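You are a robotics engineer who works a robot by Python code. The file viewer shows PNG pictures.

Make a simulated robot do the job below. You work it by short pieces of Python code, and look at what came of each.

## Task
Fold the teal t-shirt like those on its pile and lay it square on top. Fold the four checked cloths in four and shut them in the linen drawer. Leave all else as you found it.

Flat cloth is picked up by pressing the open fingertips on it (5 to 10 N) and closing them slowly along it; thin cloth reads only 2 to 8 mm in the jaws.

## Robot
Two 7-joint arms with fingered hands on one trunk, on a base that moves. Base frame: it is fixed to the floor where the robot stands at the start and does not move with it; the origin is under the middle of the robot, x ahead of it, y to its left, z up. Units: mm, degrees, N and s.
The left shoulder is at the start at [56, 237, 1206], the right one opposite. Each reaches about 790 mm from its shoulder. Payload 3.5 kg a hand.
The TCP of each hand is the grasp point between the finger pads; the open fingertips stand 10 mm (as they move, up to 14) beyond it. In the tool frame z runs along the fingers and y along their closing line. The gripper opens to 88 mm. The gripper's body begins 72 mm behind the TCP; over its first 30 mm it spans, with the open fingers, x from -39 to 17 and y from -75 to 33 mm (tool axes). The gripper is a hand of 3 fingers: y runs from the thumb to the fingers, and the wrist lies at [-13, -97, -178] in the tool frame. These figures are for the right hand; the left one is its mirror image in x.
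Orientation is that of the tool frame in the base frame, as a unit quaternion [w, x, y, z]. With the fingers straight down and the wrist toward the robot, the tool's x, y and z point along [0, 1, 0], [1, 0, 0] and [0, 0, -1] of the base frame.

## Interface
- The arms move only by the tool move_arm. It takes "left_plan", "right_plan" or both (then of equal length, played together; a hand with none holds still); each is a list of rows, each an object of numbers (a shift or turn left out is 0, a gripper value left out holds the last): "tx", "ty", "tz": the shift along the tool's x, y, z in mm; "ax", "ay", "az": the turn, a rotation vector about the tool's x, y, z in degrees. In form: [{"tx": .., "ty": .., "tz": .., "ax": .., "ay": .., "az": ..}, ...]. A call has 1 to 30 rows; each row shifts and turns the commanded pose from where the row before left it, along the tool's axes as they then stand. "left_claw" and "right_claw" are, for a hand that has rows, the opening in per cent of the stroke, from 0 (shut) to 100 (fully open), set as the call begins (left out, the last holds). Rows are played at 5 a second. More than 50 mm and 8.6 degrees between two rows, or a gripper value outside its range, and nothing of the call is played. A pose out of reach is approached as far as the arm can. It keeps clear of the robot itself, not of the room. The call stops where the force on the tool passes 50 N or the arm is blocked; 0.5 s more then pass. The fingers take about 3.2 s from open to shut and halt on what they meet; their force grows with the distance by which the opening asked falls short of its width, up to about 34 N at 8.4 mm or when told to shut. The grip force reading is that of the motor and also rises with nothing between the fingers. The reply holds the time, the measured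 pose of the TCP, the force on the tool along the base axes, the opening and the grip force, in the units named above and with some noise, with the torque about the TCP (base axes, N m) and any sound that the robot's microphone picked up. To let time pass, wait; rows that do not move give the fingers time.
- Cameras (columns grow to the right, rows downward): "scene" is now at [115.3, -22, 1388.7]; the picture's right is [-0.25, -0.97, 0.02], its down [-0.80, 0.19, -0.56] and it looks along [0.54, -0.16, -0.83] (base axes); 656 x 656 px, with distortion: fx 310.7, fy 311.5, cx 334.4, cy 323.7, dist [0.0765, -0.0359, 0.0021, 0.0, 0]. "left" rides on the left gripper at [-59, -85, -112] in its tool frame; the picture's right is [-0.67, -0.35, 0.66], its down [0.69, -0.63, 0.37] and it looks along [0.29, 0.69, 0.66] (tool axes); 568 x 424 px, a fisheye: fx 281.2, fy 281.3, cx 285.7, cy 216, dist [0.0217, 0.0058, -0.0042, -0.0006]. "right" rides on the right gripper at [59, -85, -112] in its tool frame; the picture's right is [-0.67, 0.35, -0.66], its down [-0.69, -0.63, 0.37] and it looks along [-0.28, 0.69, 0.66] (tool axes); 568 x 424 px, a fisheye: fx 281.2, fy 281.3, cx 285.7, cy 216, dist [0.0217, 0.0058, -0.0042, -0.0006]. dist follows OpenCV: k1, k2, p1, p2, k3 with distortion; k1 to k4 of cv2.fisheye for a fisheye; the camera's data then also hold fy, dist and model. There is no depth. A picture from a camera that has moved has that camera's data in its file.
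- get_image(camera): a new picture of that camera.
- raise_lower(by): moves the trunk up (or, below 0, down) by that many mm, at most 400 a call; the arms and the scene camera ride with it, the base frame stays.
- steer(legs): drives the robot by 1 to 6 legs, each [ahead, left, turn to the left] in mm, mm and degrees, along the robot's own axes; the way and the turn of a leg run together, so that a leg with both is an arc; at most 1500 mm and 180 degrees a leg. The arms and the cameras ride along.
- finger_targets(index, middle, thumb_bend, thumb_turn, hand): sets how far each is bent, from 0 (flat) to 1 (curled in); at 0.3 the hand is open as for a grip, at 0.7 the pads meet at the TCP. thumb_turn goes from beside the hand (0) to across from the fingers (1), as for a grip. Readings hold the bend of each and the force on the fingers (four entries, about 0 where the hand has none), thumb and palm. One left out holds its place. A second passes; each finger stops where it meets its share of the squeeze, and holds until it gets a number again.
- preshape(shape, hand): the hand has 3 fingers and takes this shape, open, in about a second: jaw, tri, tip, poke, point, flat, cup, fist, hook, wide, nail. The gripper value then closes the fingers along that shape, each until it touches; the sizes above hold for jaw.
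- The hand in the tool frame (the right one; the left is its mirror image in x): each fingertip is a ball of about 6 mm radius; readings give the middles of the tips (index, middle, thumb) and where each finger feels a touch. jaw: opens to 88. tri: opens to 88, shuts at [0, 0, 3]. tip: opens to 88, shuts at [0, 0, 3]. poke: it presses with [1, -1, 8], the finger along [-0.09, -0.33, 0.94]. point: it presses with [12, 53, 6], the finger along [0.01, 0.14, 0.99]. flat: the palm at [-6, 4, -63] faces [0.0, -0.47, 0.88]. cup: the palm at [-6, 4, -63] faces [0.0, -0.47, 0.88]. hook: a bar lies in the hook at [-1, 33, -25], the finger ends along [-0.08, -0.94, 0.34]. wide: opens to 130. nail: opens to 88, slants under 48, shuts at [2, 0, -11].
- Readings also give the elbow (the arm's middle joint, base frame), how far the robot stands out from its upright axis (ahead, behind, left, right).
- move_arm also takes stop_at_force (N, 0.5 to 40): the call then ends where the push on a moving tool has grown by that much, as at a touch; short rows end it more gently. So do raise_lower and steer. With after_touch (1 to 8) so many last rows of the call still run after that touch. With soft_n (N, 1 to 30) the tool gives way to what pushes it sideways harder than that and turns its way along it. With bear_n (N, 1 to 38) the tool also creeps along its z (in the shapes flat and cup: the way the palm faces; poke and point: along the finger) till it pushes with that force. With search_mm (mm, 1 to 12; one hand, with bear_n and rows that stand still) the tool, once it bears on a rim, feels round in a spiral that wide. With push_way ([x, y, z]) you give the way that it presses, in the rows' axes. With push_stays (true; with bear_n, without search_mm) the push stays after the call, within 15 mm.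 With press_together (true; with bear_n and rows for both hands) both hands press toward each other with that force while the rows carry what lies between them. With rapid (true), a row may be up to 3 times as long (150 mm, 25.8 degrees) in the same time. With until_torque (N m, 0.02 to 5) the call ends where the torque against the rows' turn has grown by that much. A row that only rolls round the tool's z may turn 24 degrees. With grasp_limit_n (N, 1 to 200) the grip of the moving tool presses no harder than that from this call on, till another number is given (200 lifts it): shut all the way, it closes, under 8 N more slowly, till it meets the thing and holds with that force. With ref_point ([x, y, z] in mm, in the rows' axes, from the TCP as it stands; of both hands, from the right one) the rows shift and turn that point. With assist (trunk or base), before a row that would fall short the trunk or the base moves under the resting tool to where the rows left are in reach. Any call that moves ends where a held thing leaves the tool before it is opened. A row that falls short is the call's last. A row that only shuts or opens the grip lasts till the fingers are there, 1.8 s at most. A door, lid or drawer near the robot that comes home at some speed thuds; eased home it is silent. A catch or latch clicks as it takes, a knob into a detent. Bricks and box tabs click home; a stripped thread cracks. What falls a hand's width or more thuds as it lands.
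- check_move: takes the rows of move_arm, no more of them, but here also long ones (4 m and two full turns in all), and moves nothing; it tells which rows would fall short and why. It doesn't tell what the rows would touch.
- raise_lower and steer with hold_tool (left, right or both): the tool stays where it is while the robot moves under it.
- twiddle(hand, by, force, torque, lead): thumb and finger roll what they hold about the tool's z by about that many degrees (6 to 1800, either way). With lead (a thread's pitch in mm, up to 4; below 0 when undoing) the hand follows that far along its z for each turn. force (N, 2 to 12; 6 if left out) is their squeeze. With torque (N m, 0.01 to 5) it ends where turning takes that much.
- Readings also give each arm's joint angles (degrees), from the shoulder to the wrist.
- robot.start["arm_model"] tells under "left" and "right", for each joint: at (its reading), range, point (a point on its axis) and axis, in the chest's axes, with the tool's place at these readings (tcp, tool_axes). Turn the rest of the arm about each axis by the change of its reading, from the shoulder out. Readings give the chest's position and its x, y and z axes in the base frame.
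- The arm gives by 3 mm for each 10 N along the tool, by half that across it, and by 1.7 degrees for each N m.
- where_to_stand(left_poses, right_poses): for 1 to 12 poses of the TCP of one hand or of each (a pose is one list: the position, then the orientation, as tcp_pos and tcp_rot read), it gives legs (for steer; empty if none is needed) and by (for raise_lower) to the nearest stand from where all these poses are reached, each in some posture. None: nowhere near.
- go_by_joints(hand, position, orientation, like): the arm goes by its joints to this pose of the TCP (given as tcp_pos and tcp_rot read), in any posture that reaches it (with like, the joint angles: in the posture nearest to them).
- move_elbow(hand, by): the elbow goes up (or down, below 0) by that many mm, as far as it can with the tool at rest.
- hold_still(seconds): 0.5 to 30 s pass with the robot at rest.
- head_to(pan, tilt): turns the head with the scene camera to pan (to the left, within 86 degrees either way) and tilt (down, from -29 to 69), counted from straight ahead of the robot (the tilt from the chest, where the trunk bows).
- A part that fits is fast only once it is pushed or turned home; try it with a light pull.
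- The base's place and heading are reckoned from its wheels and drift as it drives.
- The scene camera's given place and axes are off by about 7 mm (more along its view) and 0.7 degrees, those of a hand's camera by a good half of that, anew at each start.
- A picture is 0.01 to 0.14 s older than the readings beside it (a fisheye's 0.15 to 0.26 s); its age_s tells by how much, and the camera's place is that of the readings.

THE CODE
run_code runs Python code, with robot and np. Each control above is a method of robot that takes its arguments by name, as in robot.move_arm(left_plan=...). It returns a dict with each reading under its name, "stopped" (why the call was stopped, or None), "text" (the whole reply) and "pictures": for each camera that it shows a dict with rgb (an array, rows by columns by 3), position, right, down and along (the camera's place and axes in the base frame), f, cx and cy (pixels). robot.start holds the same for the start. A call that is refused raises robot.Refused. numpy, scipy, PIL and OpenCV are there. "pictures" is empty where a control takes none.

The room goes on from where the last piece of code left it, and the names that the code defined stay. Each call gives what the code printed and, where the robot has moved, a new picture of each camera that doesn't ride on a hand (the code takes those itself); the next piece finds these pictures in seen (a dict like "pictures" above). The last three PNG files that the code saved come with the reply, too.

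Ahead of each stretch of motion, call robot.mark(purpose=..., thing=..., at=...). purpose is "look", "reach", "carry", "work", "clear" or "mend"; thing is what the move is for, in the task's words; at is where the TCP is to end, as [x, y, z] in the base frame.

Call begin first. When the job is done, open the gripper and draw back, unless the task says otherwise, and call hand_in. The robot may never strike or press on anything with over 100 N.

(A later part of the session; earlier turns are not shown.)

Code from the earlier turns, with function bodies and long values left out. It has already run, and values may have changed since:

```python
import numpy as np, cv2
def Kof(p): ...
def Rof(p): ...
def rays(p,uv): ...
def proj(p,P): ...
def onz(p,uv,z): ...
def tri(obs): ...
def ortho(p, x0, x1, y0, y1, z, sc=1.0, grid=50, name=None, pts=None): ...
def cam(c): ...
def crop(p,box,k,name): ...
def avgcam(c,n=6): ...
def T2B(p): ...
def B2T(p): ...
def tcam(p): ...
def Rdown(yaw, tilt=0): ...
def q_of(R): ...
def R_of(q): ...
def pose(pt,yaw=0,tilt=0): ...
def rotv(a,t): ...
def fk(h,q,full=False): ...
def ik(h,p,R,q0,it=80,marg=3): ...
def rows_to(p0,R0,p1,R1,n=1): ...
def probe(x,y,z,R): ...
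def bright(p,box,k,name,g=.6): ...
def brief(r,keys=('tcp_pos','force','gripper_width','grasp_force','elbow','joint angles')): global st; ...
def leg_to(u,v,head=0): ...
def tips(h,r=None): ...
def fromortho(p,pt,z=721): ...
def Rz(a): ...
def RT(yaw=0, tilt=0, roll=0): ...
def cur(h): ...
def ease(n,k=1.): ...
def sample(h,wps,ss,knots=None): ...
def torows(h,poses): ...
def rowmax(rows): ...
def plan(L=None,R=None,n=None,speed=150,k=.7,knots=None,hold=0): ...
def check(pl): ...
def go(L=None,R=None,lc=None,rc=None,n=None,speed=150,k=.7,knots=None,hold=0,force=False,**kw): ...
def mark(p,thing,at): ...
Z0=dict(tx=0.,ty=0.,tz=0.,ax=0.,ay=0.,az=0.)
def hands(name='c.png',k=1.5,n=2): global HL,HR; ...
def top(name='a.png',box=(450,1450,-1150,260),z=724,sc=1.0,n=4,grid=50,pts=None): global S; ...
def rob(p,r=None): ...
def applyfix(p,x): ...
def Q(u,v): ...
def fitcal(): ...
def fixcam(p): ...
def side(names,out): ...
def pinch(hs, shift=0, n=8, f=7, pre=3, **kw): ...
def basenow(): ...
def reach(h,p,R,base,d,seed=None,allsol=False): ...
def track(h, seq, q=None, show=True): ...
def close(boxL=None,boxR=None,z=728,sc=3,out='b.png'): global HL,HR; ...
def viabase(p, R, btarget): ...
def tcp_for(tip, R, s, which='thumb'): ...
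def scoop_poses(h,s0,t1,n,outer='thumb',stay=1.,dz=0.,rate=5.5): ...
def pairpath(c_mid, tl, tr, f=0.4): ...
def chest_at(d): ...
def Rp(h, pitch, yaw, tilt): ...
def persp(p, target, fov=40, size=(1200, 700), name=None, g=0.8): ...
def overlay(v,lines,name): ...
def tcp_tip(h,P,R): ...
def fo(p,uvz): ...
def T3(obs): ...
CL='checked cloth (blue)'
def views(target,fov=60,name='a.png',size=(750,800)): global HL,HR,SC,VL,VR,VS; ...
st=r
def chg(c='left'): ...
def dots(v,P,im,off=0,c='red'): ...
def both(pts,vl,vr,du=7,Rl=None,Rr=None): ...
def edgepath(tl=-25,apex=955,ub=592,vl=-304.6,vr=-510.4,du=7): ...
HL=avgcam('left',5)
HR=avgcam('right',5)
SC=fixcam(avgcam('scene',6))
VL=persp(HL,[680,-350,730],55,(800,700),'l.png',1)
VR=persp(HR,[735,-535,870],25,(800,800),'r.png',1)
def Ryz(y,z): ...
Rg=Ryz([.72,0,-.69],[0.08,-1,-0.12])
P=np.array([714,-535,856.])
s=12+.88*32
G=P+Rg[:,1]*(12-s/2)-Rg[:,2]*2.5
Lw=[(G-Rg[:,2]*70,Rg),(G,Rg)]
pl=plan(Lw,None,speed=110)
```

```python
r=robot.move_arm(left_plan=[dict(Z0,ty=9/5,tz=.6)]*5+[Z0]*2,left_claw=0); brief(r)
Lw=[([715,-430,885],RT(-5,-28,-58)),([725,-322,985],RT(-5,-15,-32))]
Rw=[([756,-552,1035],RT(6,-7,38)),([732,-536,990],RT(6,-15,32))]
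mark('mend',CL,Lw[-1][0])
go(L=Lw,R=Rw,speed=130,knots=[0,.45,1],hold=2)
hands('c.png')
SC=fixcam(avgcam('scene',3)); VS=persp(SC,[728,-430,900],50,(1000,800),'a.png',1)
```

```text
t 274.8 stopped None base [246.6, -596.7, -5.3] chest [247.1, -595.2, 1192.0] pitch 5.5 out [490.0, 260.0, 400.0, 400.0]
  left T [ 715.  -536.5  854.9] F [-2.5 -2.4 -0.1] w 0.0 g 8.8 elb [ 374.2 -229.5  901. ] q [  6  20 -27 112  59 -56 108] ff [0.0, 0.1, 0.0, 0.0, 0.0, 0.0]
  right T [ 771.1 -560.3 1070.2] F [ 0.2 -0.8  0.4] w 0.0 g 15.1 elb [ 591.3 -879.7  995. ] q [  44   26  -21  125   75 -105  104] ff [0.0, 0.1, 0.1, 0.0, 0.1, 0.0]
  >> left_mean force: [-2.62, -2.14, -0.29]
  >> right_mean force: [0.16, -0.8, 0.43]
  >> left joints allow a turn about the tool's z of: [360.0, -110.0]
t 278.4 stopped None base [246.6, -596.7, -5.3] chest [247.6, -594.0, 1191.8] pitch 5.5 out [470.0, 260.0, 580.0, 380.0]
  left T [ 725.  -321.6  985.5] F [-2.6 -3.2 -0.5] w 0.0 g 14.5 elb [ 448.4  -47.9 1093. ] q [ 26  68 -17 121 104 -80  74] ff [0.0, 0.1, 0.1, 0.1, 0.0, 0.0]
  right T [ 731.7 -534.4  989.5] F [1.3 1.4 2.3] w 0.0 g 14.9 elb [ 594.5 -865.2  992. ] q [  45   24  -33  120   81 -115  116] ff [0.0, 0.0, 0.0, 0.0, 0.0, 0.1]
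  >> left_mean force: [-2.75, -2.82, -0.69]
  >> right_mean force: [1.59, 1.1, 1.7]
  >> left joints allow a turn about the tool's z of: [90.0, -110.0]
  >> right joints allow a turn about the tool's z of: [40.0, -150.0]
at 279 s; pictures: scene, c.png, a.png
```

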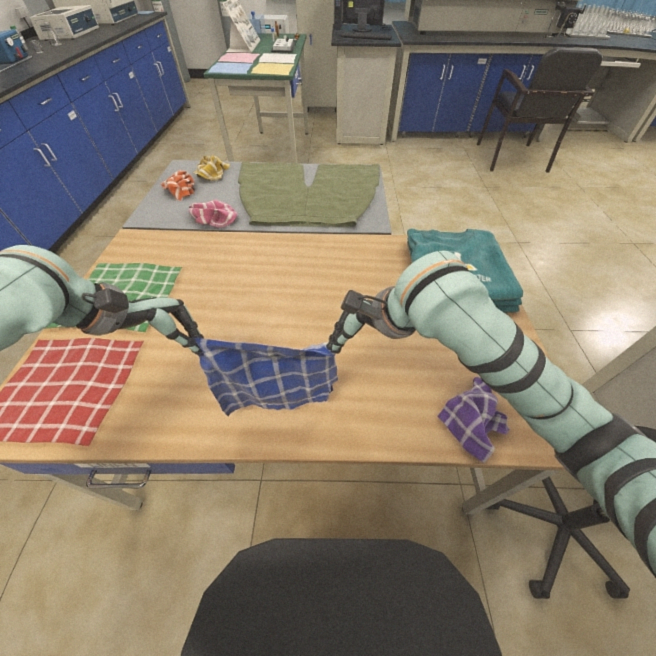

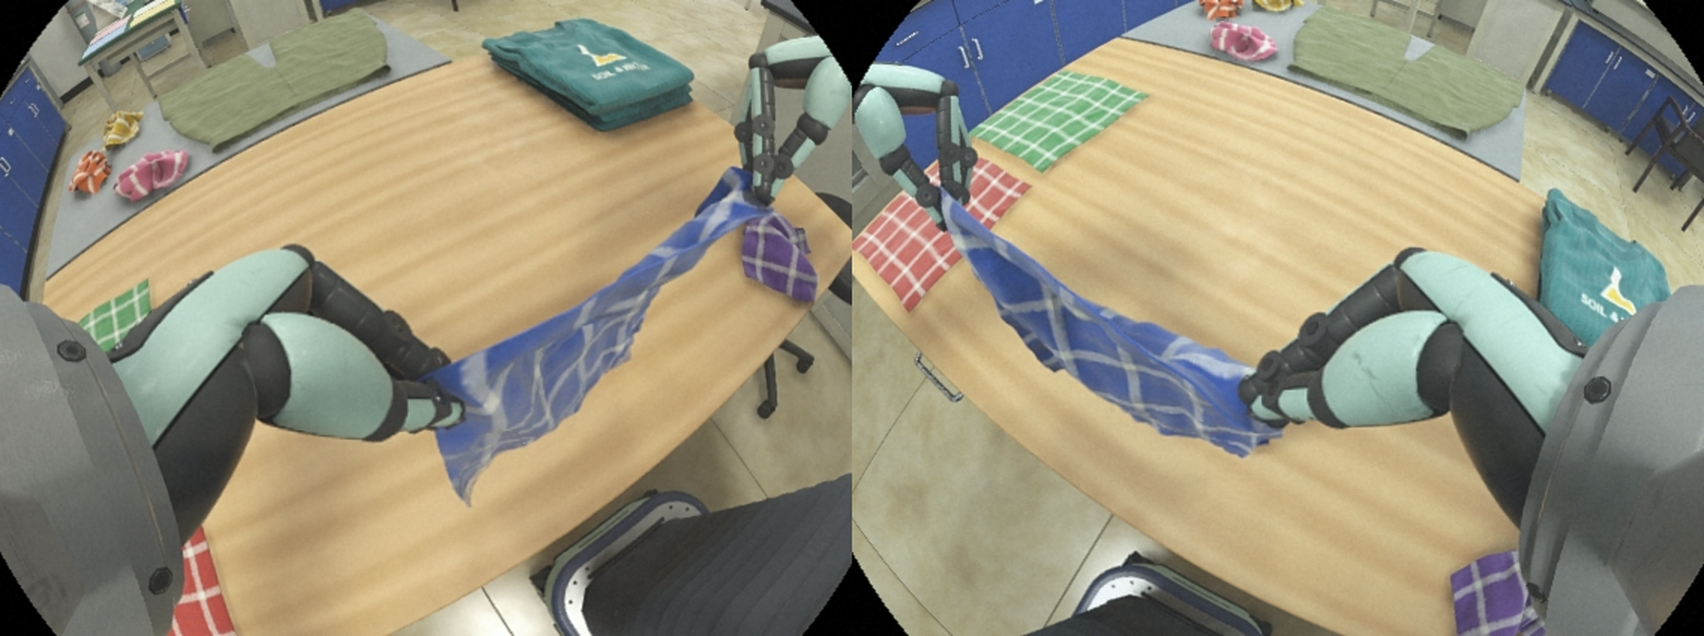

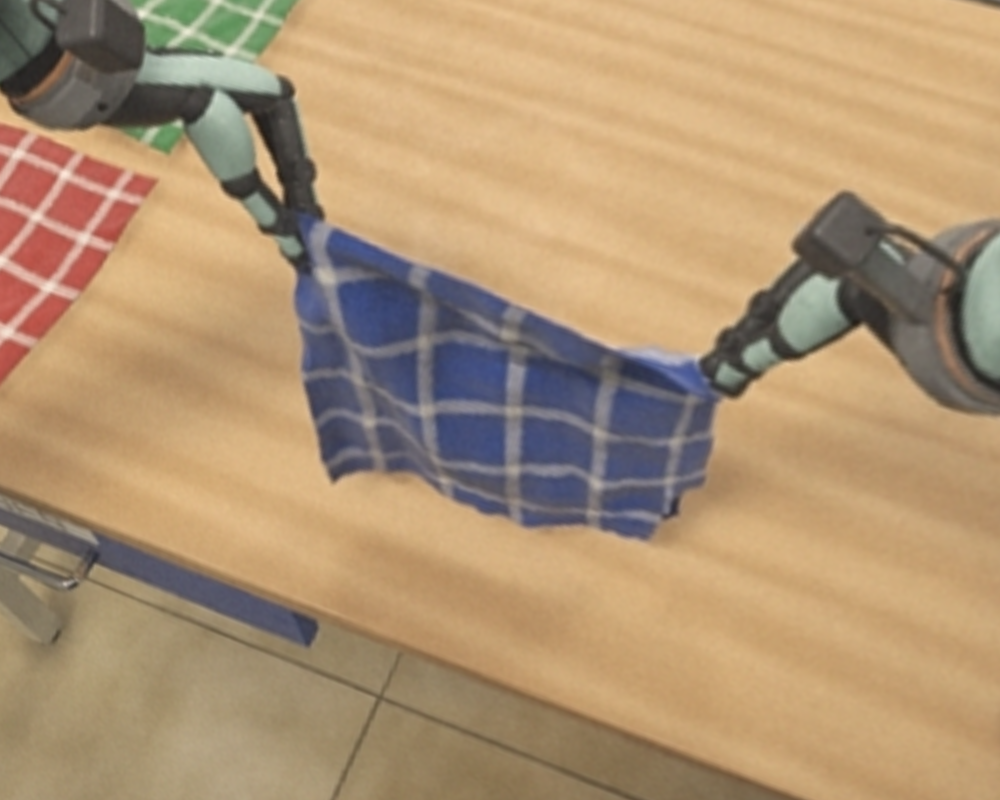

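```python
vl,vr=-306,-515.5
pts=[(655,965,-28),(597,935,-30),(592,893,-24)]
L=[([u,vl-d,z],RT(-4,t,r)) for (u,z,t),d,r in zip(pts,(8,2,0),(-24,-18,-16))]; R=[([u+7,vr-d,z],RT(6,t,r)) for (u,z,t),d,r in zip(pts,(8,2,0),(27,23,22))]
mark('mend',CL,L[-1][0])
go(L=L,R=R,speed=120)
pts=[(680,850,-18),(780,790,-10),(908,746,-5)]
L=[([u,vl,z],RT(-3,t,-15)) for u,z,t in pts]; R=[([u+7,vr,z],RT(6,t,20)) for u,z,t in pts]
mark('mend',CL,L[-1][0])
go(L=L,R=R,speed=150)
top('a.png',box=(580,1060,-700,-100),z=724,sc=2.0)
hands('c.png')
```

```text
t 281.6 stopped None base [246.6, -596.7, -5.3] chest [246.5, -593.9, 1192.7] pitch 5.4 out [350.0, 260.0, 600.0, 380.0]
  left T [ 591.8 -306.4  892.8] F [-1.  -1.8 -0.4] w 0.0 g 14.7 elb [ 382.8  -30.9 1101. ] q [  8  75 -22 140  87 -84  82] ff [0.0, 0.1, 0.0, 0.0, 0.1, 0.1]
  right T [ 598.1 -516.   894. ] F [ 1.4 -0.7  1. ] w 0.0 g 15.1 elb [ 562.4 -858.1  962. ] q [  39   22  -56  129   77 -123  134] ff [0.0, 0.0, 0.1, 0.0, 0.0, 0.0]
  >> left joints allow a turn about the tool's z of: [120.0, -50.0]
  >> right joints allow a turn about the tool's z of: [20.0, -330.0]
t 284.6 stopped None base [246.6, -596.7, -5.3] chest [248.7, -594.4, 1192.6] pitch 5.5 out [640.0, 260.0, 430.0, 300.0]
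  left T [ 908.9 -305.6  747.3] F [-1.9 -1.7 -0.5] w 0.0 g 15.4 elb [ 553.  -192.1  998. ] q [ 42  32 -33  58  67 -53  28] ff [0.0, 0.0, 0.0, 0.1, 0.0, 0.0]
  right T [ 916.4 -516.2  746.2] F [-0.3 -0.5  1.1] w 0.0 g 15.2 elb [ 620.7 -760.1 1015. ] q [ 57   8 -52  41  50 -44  59] ff [0.1, 0.0, 0.0, 0.1, 0.0, 0.0]
  >> left joints allow a turn about the tool's z of: [40.0, -80.0]
  >> right joints allow a turn about the tool's z of: [30.0, -10.0]
at 285 s; pictures: scene, a.png, c.png
```

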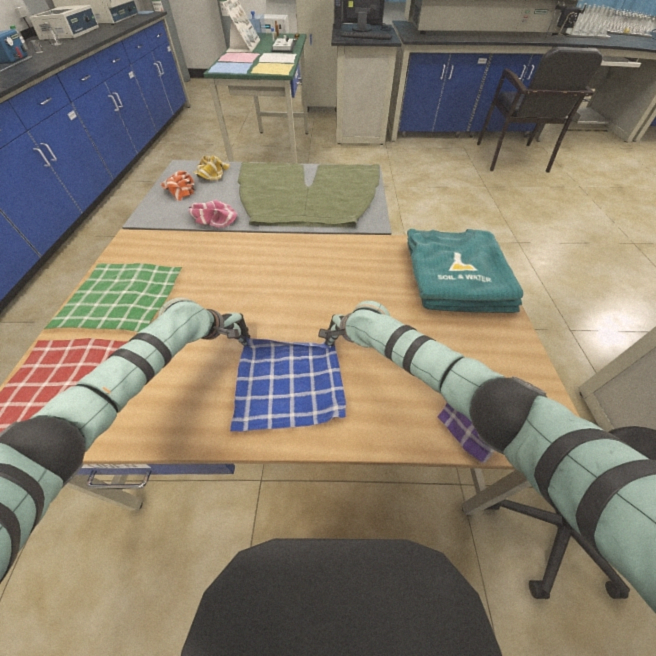

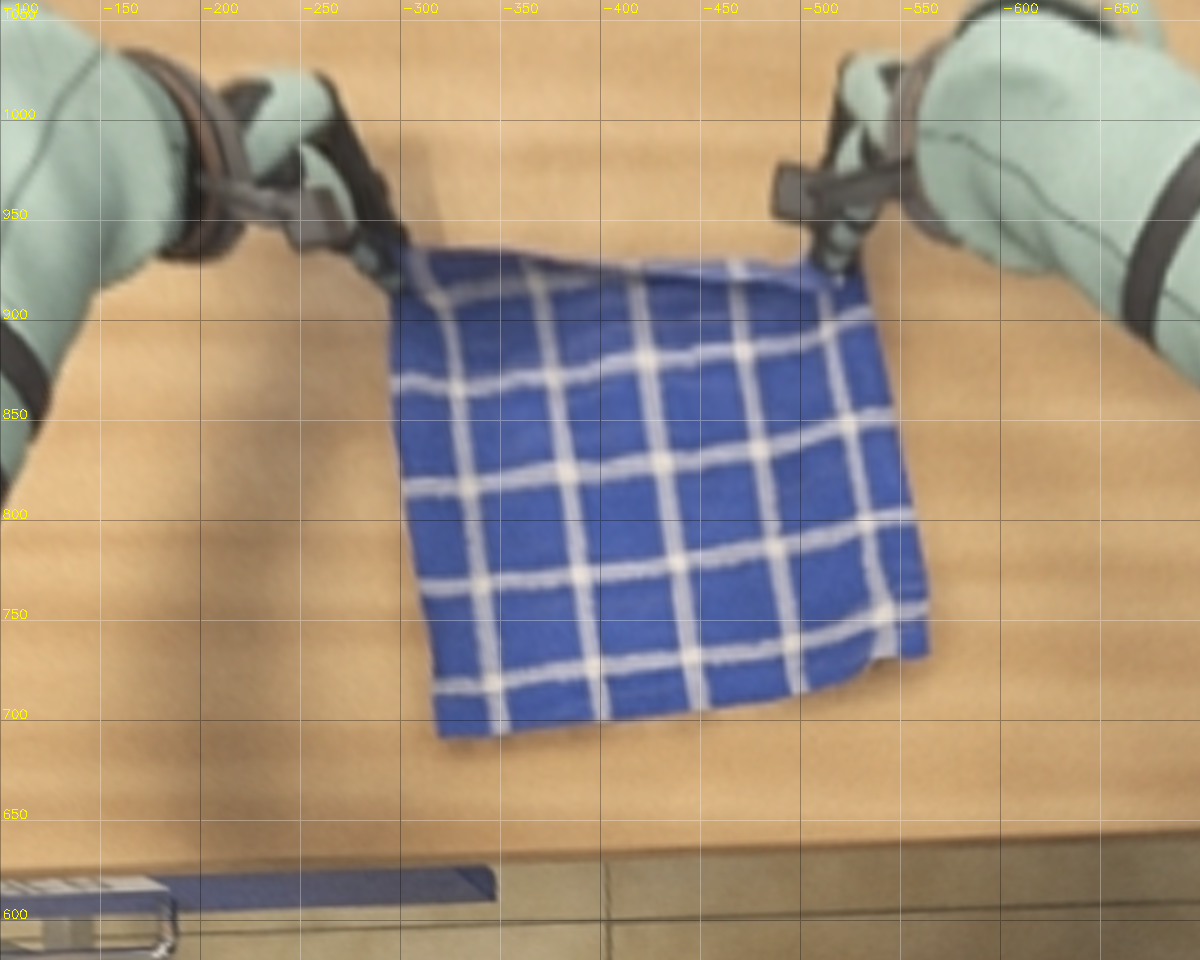

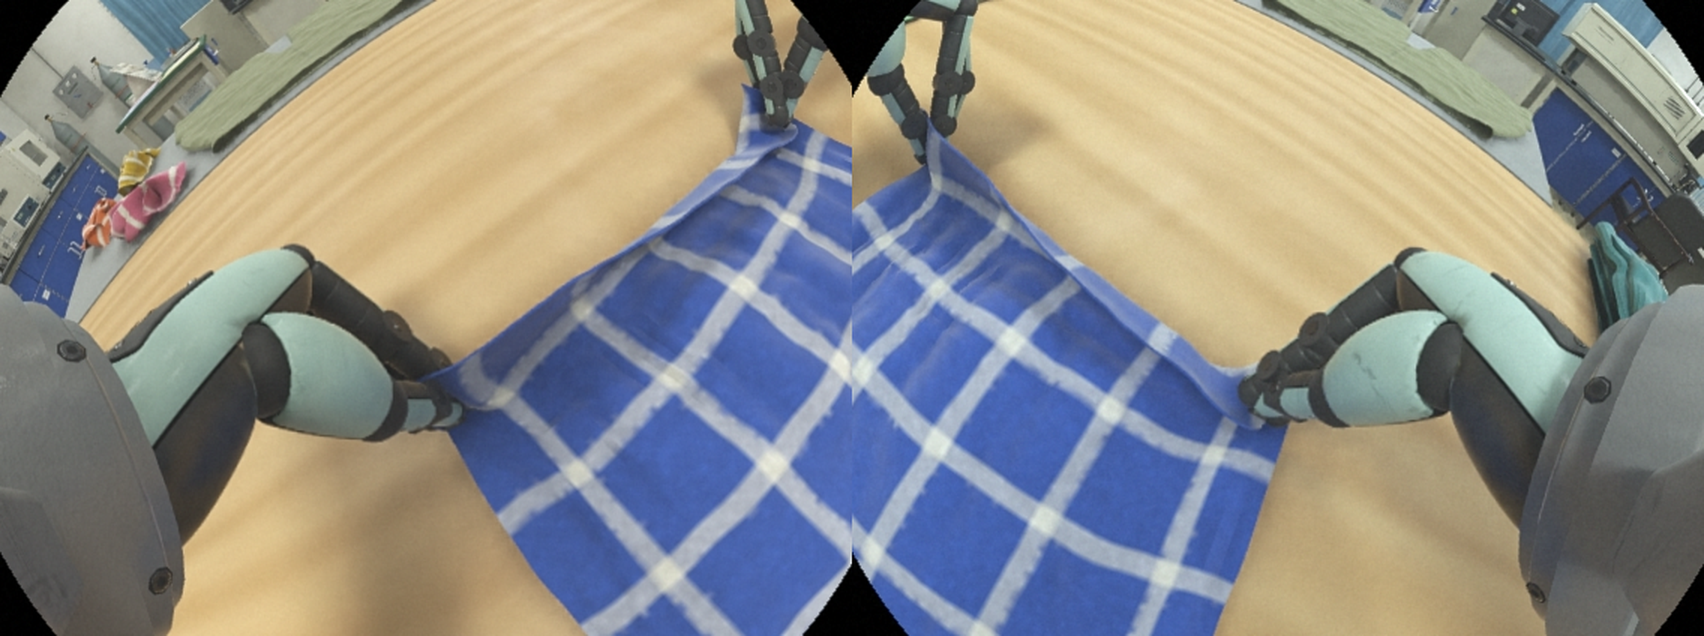

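```python
L=[([868,-306,792],RT(0,2,-15)),([812,-313,808],RT(3,10,-15)),([750,-322,785],RT(5,18,-14)),([708,-329,748],RT(6,24,-14))]
R=[([895,-514,790],RT(3,2,20)),([850,-520,806],RT(-2,10,20)),([790,-529,785],RT(-8,17,20)),([748,-535.5,748],RT(-12,22,18))]
mark('work',CL,L[-1][0])
go(L=L,R=R,speed=120,knots=[0,.24,.49,.76,1])
top('a.png',box=(620,940,-640,-220),z=728,sc=3.0)
hands('c.png')
```

```text
t 287.4 stopped None base [246.6, -596.7, -5.3] chest [245.9, -594.3, 1192.5] pitch 5.4 out [450.0, 260.0, 430.0, 340.0]
  left T [ 707.8 -328.8  747.2] F [ 0.3 -0.3 -0.6] w 0.0 g 14.4 elb [ 277.8 -199.2  921. ] q [-12  26 -20 110  -5 -29  56] ff [0.1, 0.0, 0.1, 0.2, 0.1, 0.1]
  right T [ 747.3 -535.4  748.1] F [1.  0.4 1.5] w 0.0 g 14.9 elb [ 459.8 -827.5  902. ] q [ 20  12 -60  92 -20 -76 118] ff [0.1, 0.0, 0.0, 0.0, 0.0, 0.1]
  >> left joints allow a turn about the tool's z of: [280.0, -40.0]
  >> right joints allow a turn about the tool's z of: [30.0, -250.0]
at 287 s; pictures: scene, a.png, c.png
```

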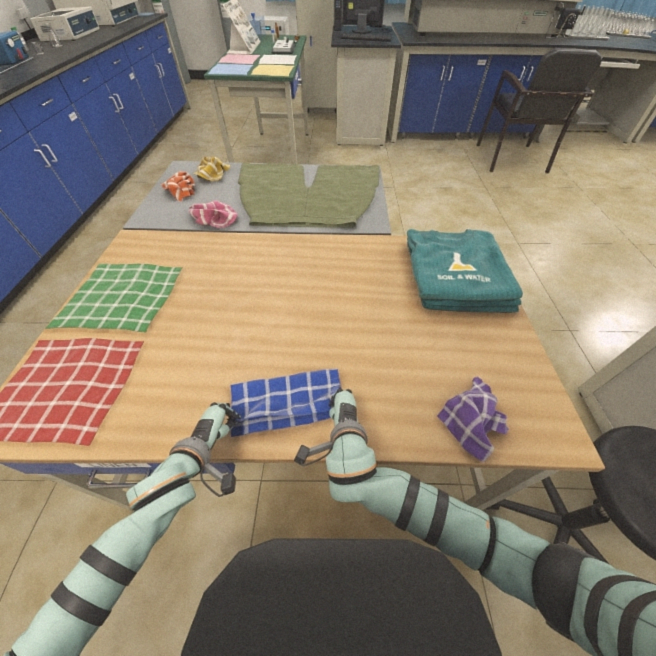

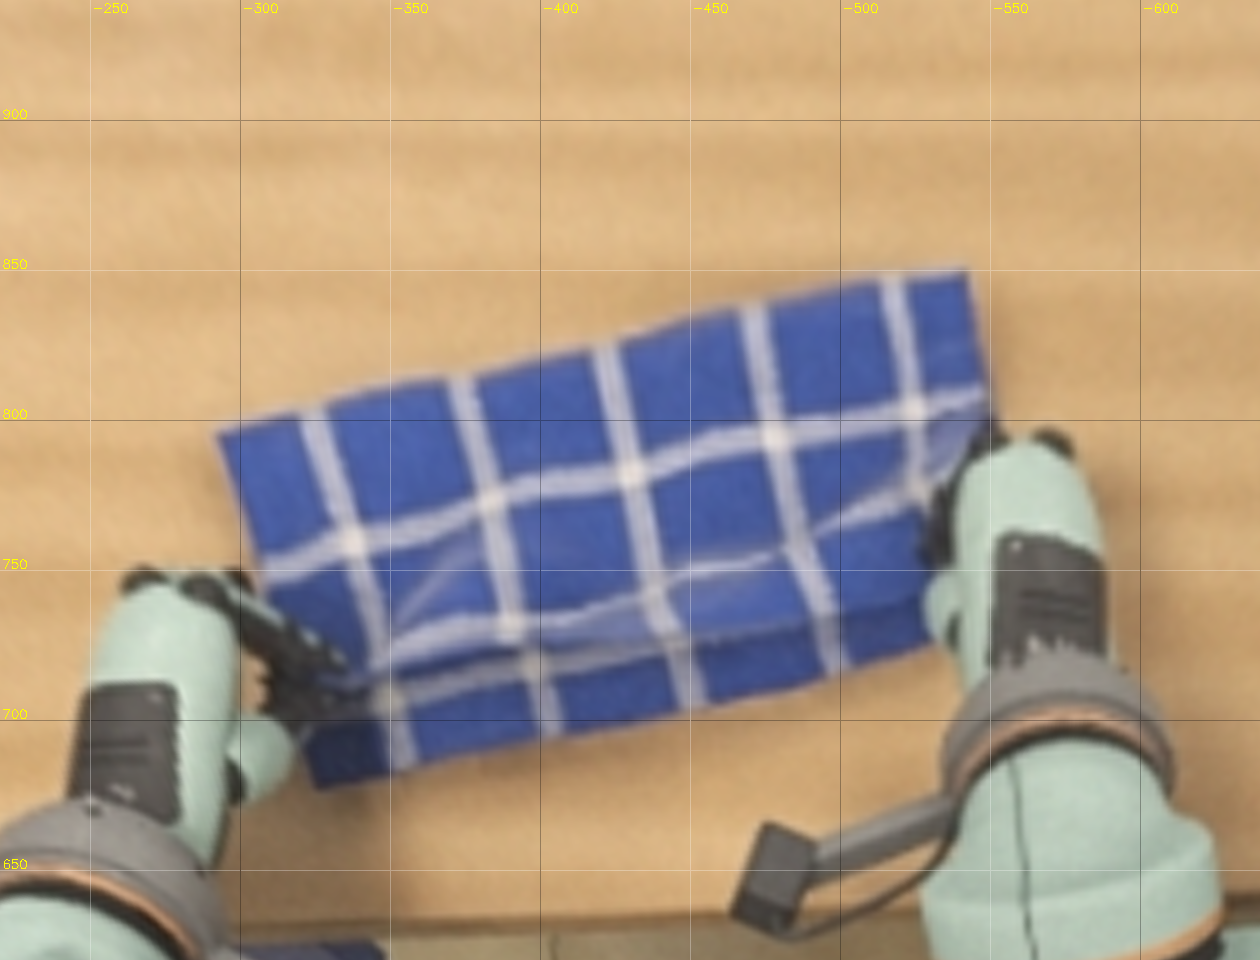

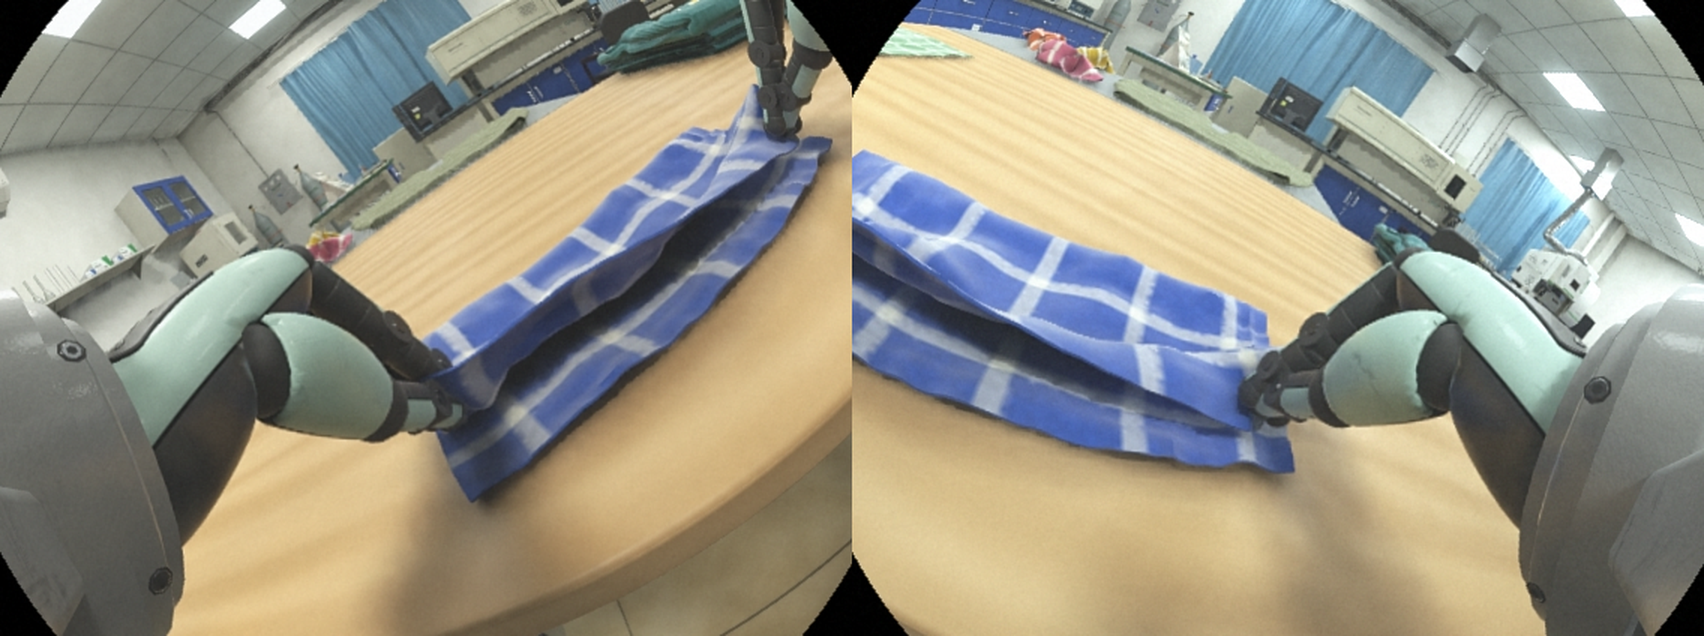

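```python
print(st['right_bend'])
mark('clear',CL,cur('right')[0])
r=robot.finger_targets(index=0.62,middle=0.45,thumb_bend=0.5,hand='right'); brief(r); print(r['right_bend'],r['right_fingertips']); print(B2T(tips('right')))
HL=avgcam('left',4); HR=avgcam('right',4)
tp=cur('right')[0]+[8,3,-3]
VL=persp(HL,tp,30,(800,800),'l.png',1); VR=persp(HR,tp,50,(800,800),'r.png',1); side(['l.png','r.png'],'b.png')
```

```text
[0.71, 0.71, 0.7, 1.0]
t 288.7 stopped None base [246.6, -596.7, -5.3] chest [245.8, -594.3, 1192.5] pitch 5.4 out [460.0, 260.0, 430.0, 340.0]
  left T [ 707.9 -328.9  747.3] F [ 0.2 -0.3 -0.6] w 0.0 g 15.5 elb [ 277.8 -199.2  921. ] q [-12  26 -20 110  -5 -30  56] ff [0.0, 0.0, 0.0, 0.0, 0.0, 0.0]
  right T [ 747.4 -535.5  748.3] F [0.9 0.5 1.5] w 17.3 g 0.1 elb [ 459.8 -827.5  902. ] q [ 20  12 -60  92 -20 -76 118] ff [0.0, 0.0, 0.0, 0.0, 0.0, 0.0]
  >> left_mean force: [0.33, -0.21, -0.5]
  >> right_mean force: [0.99, 0.26, 1.48]
[0.62, 0.6, 0.66, 1.0] [[4.8, 14.1, 3.7], [-8.7, 16.9, 4.0], [-2.8, -17.4, 2.1]]
[[ 762.1 -532.8  751.8]
 [ 763.7 -546.1  748.7]
 [ 732.3 -534.4  739.1]]
at 289 s; pictures: scene, b.png
```

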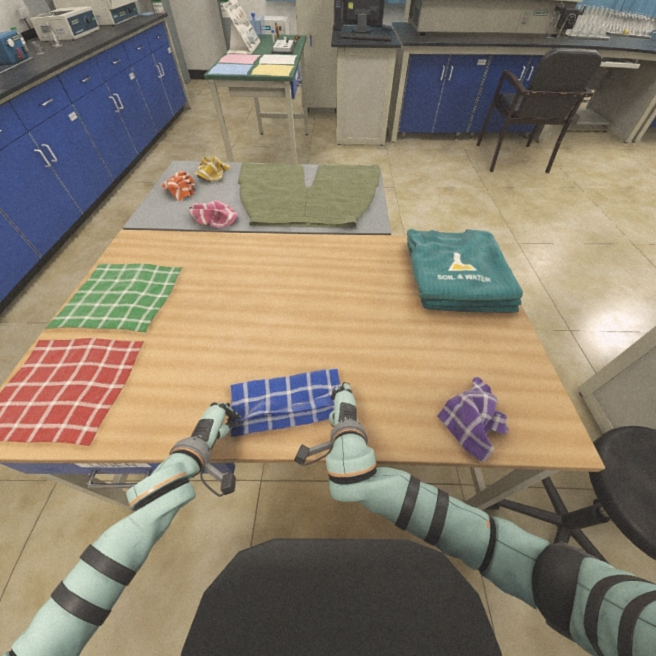

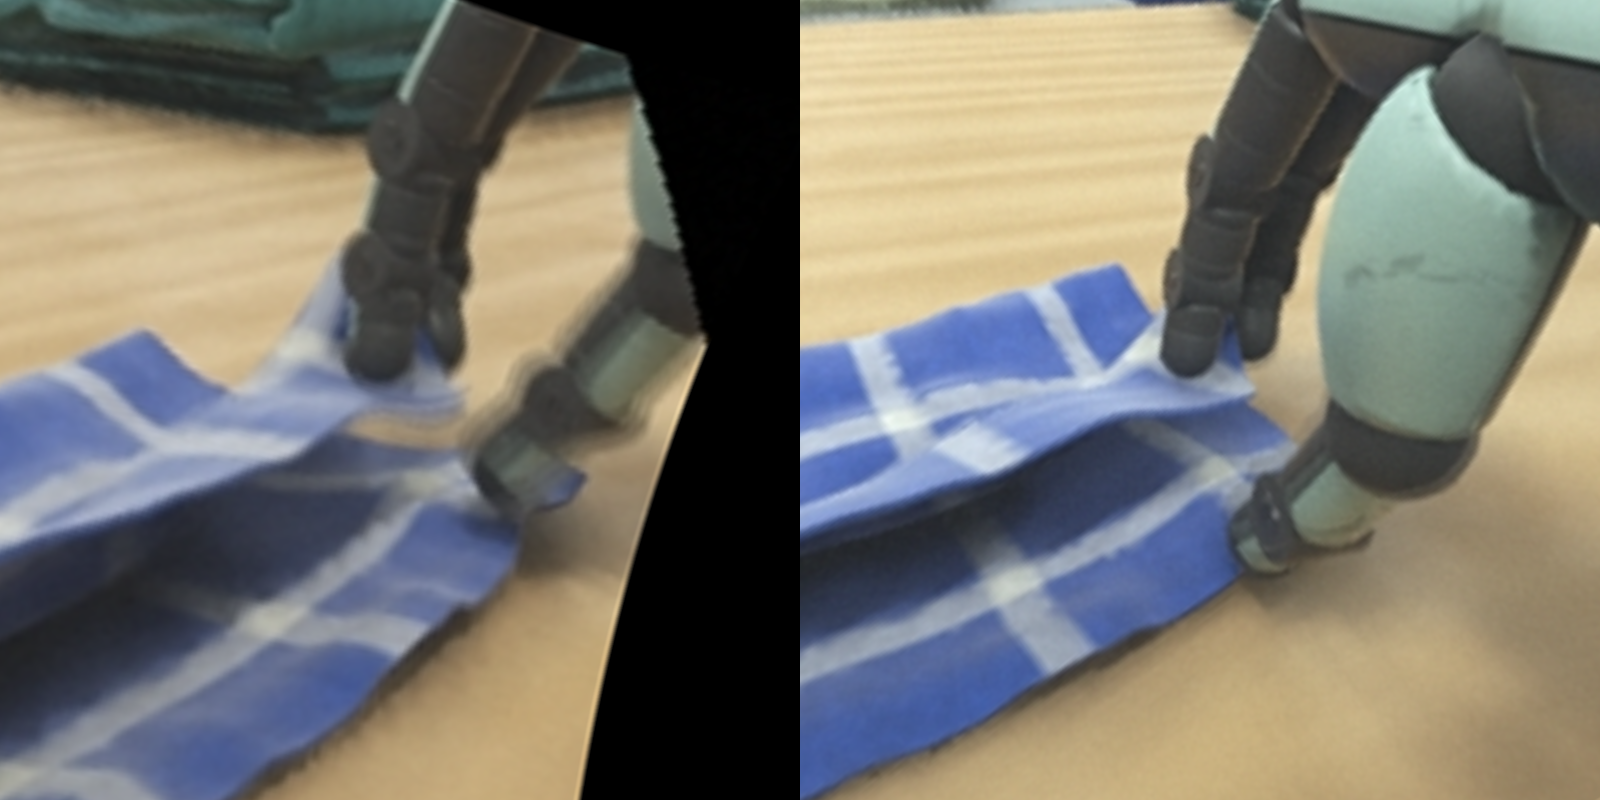

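```python
r=robot.hold_still(seconds=0.5); brief(r); print(r['right_bend'],r['right_fingertips']); print(B2T(tips('right')))
HL=avgcam('left',4); HR=avgcam('right',4)
tp=cur('right')[0]+[8,3,-3]
VL=persp(HL,tp,30,(800,800),'l.png',1); VR=persp(HR,tp,50,(800,800),'r.png',1); side(['l.png','r.png'],'b.png')
```

```text
t 289.6 stopped None base [246.6, -596.7, -5.3] chest [245.8, -594.3, 1192.5] pitch 5.4 out [470.0, 260.0, 430.0, 340.0]
  left T [ 707.9 -328.9  747.3] F [ 0.2 -0.1 -0.5] w 0.0 g 15.2 elb [ 277.8 -199.2  921. ] q [-12  26 -20 110  -5 -30  56] ff [0.0, 0.1, 0.0, 0.0, 0.0, 0.1]
  right T [ 747.4 -535.5  748.3] F [1.  0.2 1.5] w 29.0 g 0.0 elb [ 459.8 -827.5  903. ] q [ 20  12 -60  92 -20 -76 118] ff [0.0, 0.0, 0.0, 0.1, 0.0, 0.1]
  >> left_mean force: [0.31, -0.1, -0.48]
  >> right_mean force: [1.03, 0.15, 1.49]
[0.62, 0.45, 0.52, 1.0] [[5.3, 15.5, 3.2], [-9.4, 32.7, 3.0], [-4.1, -28.9, 1.4]]
[[ 763.2 -532.7  752.9]
 [ 777.5 -550.1  755.3]
 [ 721.5 -533.6  735. ]]
at 290 s; pictures: scene, b.png
```

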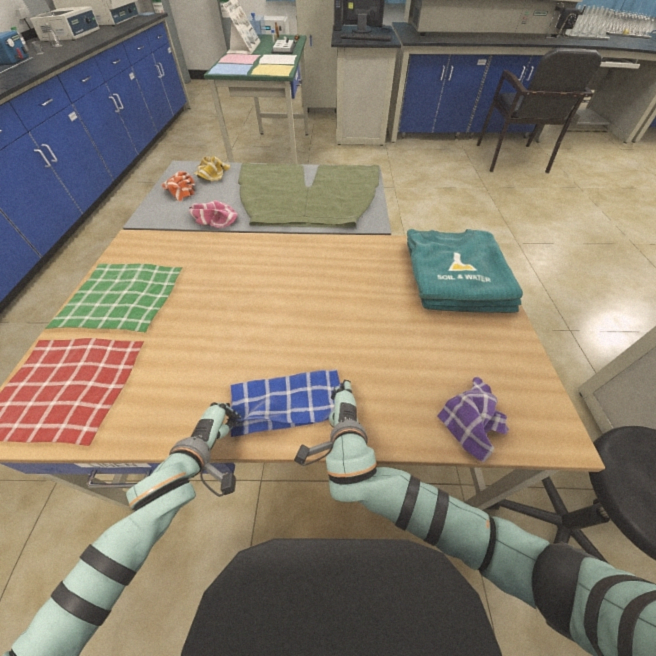

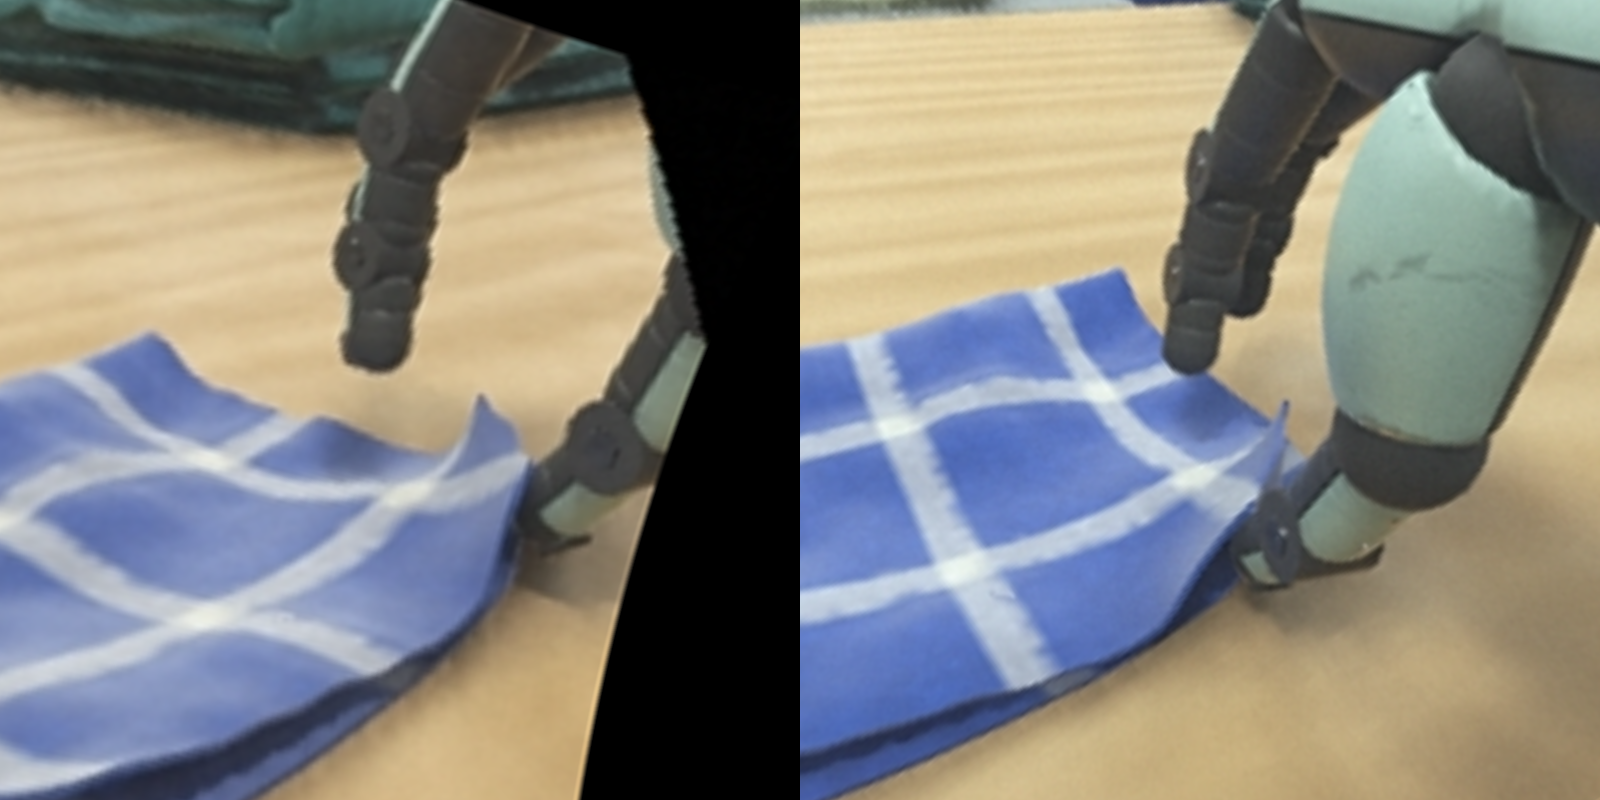

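```python
L=[([706,-329,746.5],RT(6,20,-14)),([694,-331,744],RT(6,12,-14)),([672,-332,746],RT(4,5,-14)),([662,-325,765],RT(0,2,-14))]
R=[([745,-536,753],RT(-12,20,18)),([740,-541,770],RT(-10,16,17)),([735,-560,795],RT(-6,10,15)),([730,-590,820],RT(0,5,12))]
mark('clear',CL,L[-1][0])
go(L=L,R=R,lc=35,rc=45,n=12,k=.3,knots=[0,.35,.55,.78,1])
top('a.png',box=(620,940,-640,-220),z=728,sc=3.0)
hands('c.png')
```

```text
t 292.6 stopped None base [246.6, -596.7, -5.3] chest [246.0, -594.4, 1192.2] pitch 5.4 out [460.0, 260.0, 520.0, 390.0]
  left T [ 661.4 -325.2  765.2] F [-0.7 -0.3 -0.1] w 31.0 g 0.0 elb [ 313.6 -123.2  962. ] q [ -6  43 -25 122  33 -59  60] ff [0.0, 0.1, 0.0, 0.0, 0.0, 0.0]
  right T [ 729.8 -589.9  820. ] F [ 2.5  1.  -0.5] w 38.2 g 0.1 elb [ 473.4 -880.2  917. ] q [ 20  22 -46 117  24 -93  91] ff [0.0, 0.1, 0.1, 0.0, 0.0, 0.0]
  >> left joints allow a turn about the tool's z of: [40.0, -70.0]
  >> right joints allow a turn about the tool's z of: [40.0, -80.0]
at 293 s; pictures: scene, a.png, c.png
```

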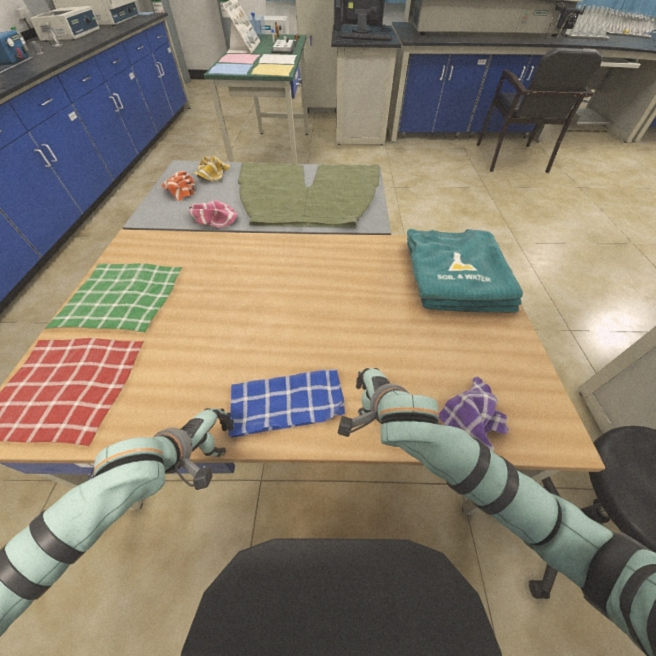

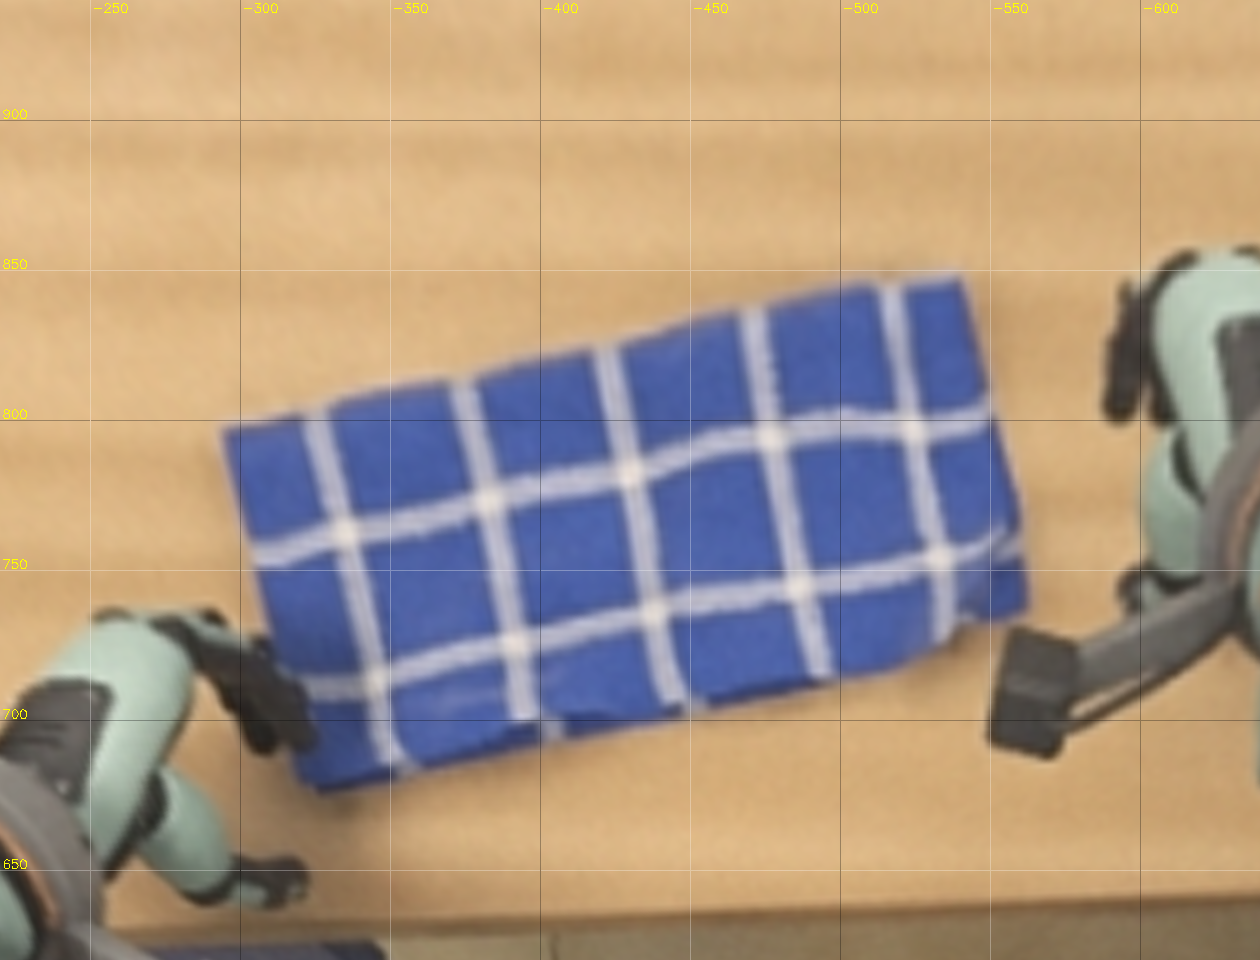

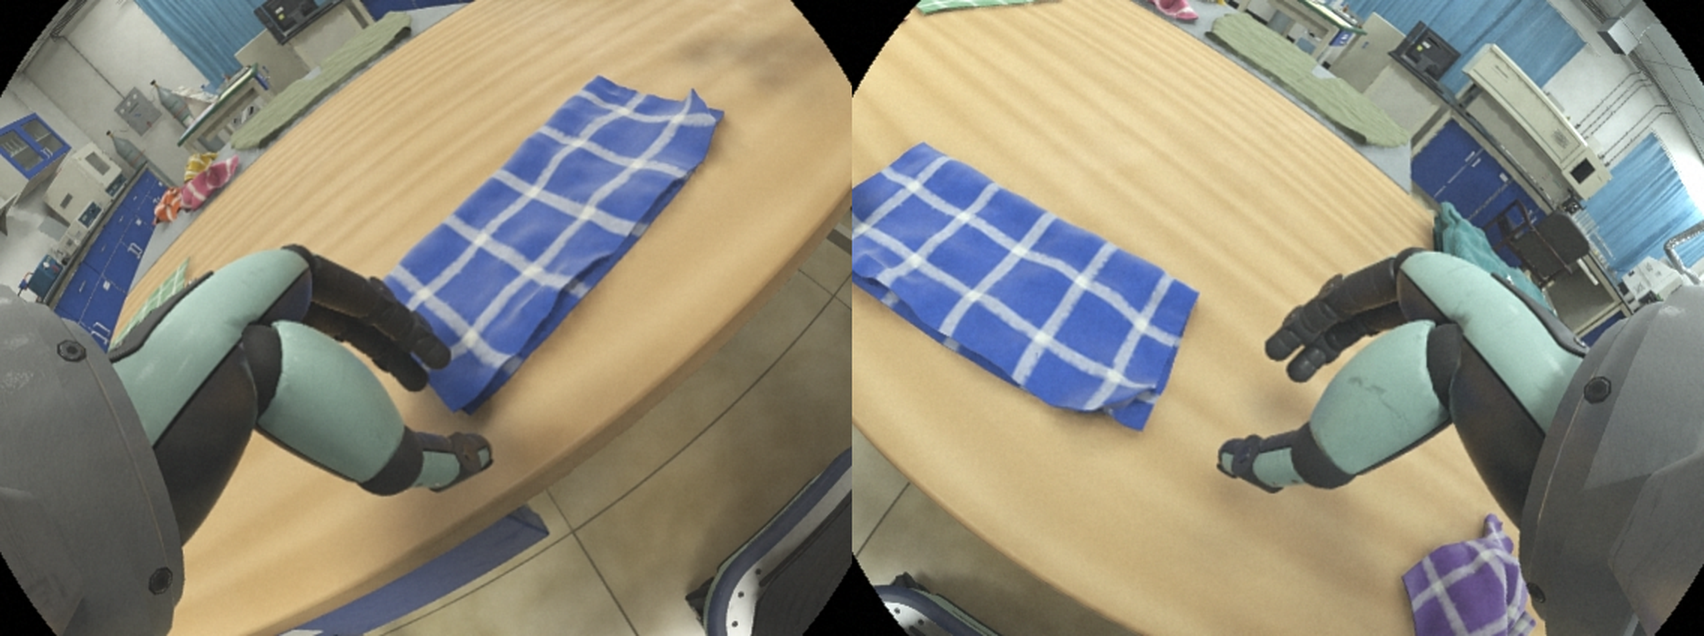

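```python
yw=-78; e=np.array([np.cos(np.radians(yw)),np.sin(np.radians(yw)),0]); Rl=RT(yw,4,5)
G=np.array([739.4,-320.2,737])
b=basenow(); d=1199-st['chest position'][2]
q=track('left',[None,([690,-295,800],RT(-35,3,-5),b,d),(G+[0,0,30],Rl,b,d),(G,Rl,b,d),([762,-430,830],RT(yw,-12,5),b,d),([787,-530,750],RT(yw,-30,5),b,d),([770,-660,820],RT(-80,10,15),b,d),([745,-790,735],RT(-80,5,20),b,d)])
Lw=[([690,-298,795],RT(-35,3,-5)),(G+[-2,2,35],RT(yw+3,4,5)),(G,Rl)]
Rw=[([725,-700,875],RT(5,3,25)),([715,-900,900],RT(12,0,42))]
pl=plan(Lw,None,speed=110); print(check(pl))
```

```text
left [ 690 -295  800] err 0.0 q [ 14  68 -39 116  65 -39  19] elb [ 402.7  -47.5 1064.9]
left [ 739.4 -320.2  767. ] err 0.0 q [ 32  59 -52  92 110 -49 -54] elb [ 482.   -83.6 1046.7]
left [ 739.4 -320.2  737. ] err 0.0 q [ 31  55 -52  87 110 -48 -59] elb [ 481.5  -95.5 1028.7]
left [ 762 -430  830] err 0.0 q [ 56  48 -66 100  89 -66  -4] elb [ 582.3 -145.2 1079. ]
left [ 787 -530  750] err 0.0 q [ 65  15 -77  63  85 -77   2] elb [ 629.9 -313.7 1048.6]
left [ 770 -660  820] err 0.0 q [ 55  19 -68  86  55 -44   3] elb [ 600.5 -280.6 1009.8]
left [ 745 -790  735] err 0.1 q [ 56 -14 -72  43  38 -33   2] elb [ 558.7 -448.5 1001.5]
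(True, 'every row is in reach')
at 293 s; pictures: scene
```

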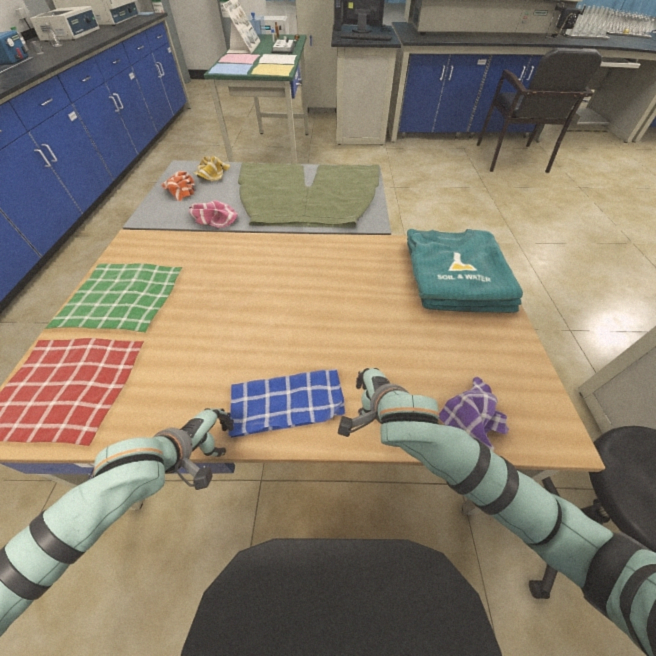

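```python
mark('reach',CL,G)
go(L=Lw,R=Rw,lc=40,rc=35,n=15)
print(B2T(tips('left')))
close(boxL=(660,830,-420,-250),z=727,sc=4)
hands('c.png')
```

```text
t 297.0 stopped None base [246.6, -596.7, -5.3] chest [246.5, -595.8, 1192.2] pitch 5.4 out [460.0, 260.0, 530.0, 590.0]
  left T [ 739.3 -319.7  737.7] F [-1.  -0.4  1.3] w 34.1 g 0.1 elb [ 477.4  -94.7 1027. ] q [ 30  54 -51  87 110 -49 -58] ff [0.0, 0.0, 0.1, 0.1, 0.0, 0.0]
  right T [ 716.1 -900.3  898.8] F [0.9 0.7 1.1] w 31.2 g 0.0 elb [  371.  -1085.5  1094. ] q [ -7  72  -4 103 132 -50   3] ff [0.0, 0.0, 0.0, 0.1, 0.1, 0.1]
  >> left joints allow a turn about the tool's z of: [210.0, -140.0]
  >> right joints allow a turn about the tool's z of: [130.0, -60.0]
[[ 739.8 -344.   736.4]
 [ 752.8 -341.5  737.1]
 [ 734.5 -296.   732.3]]
at 297 s; pictures: scene, b.png, c.png
```

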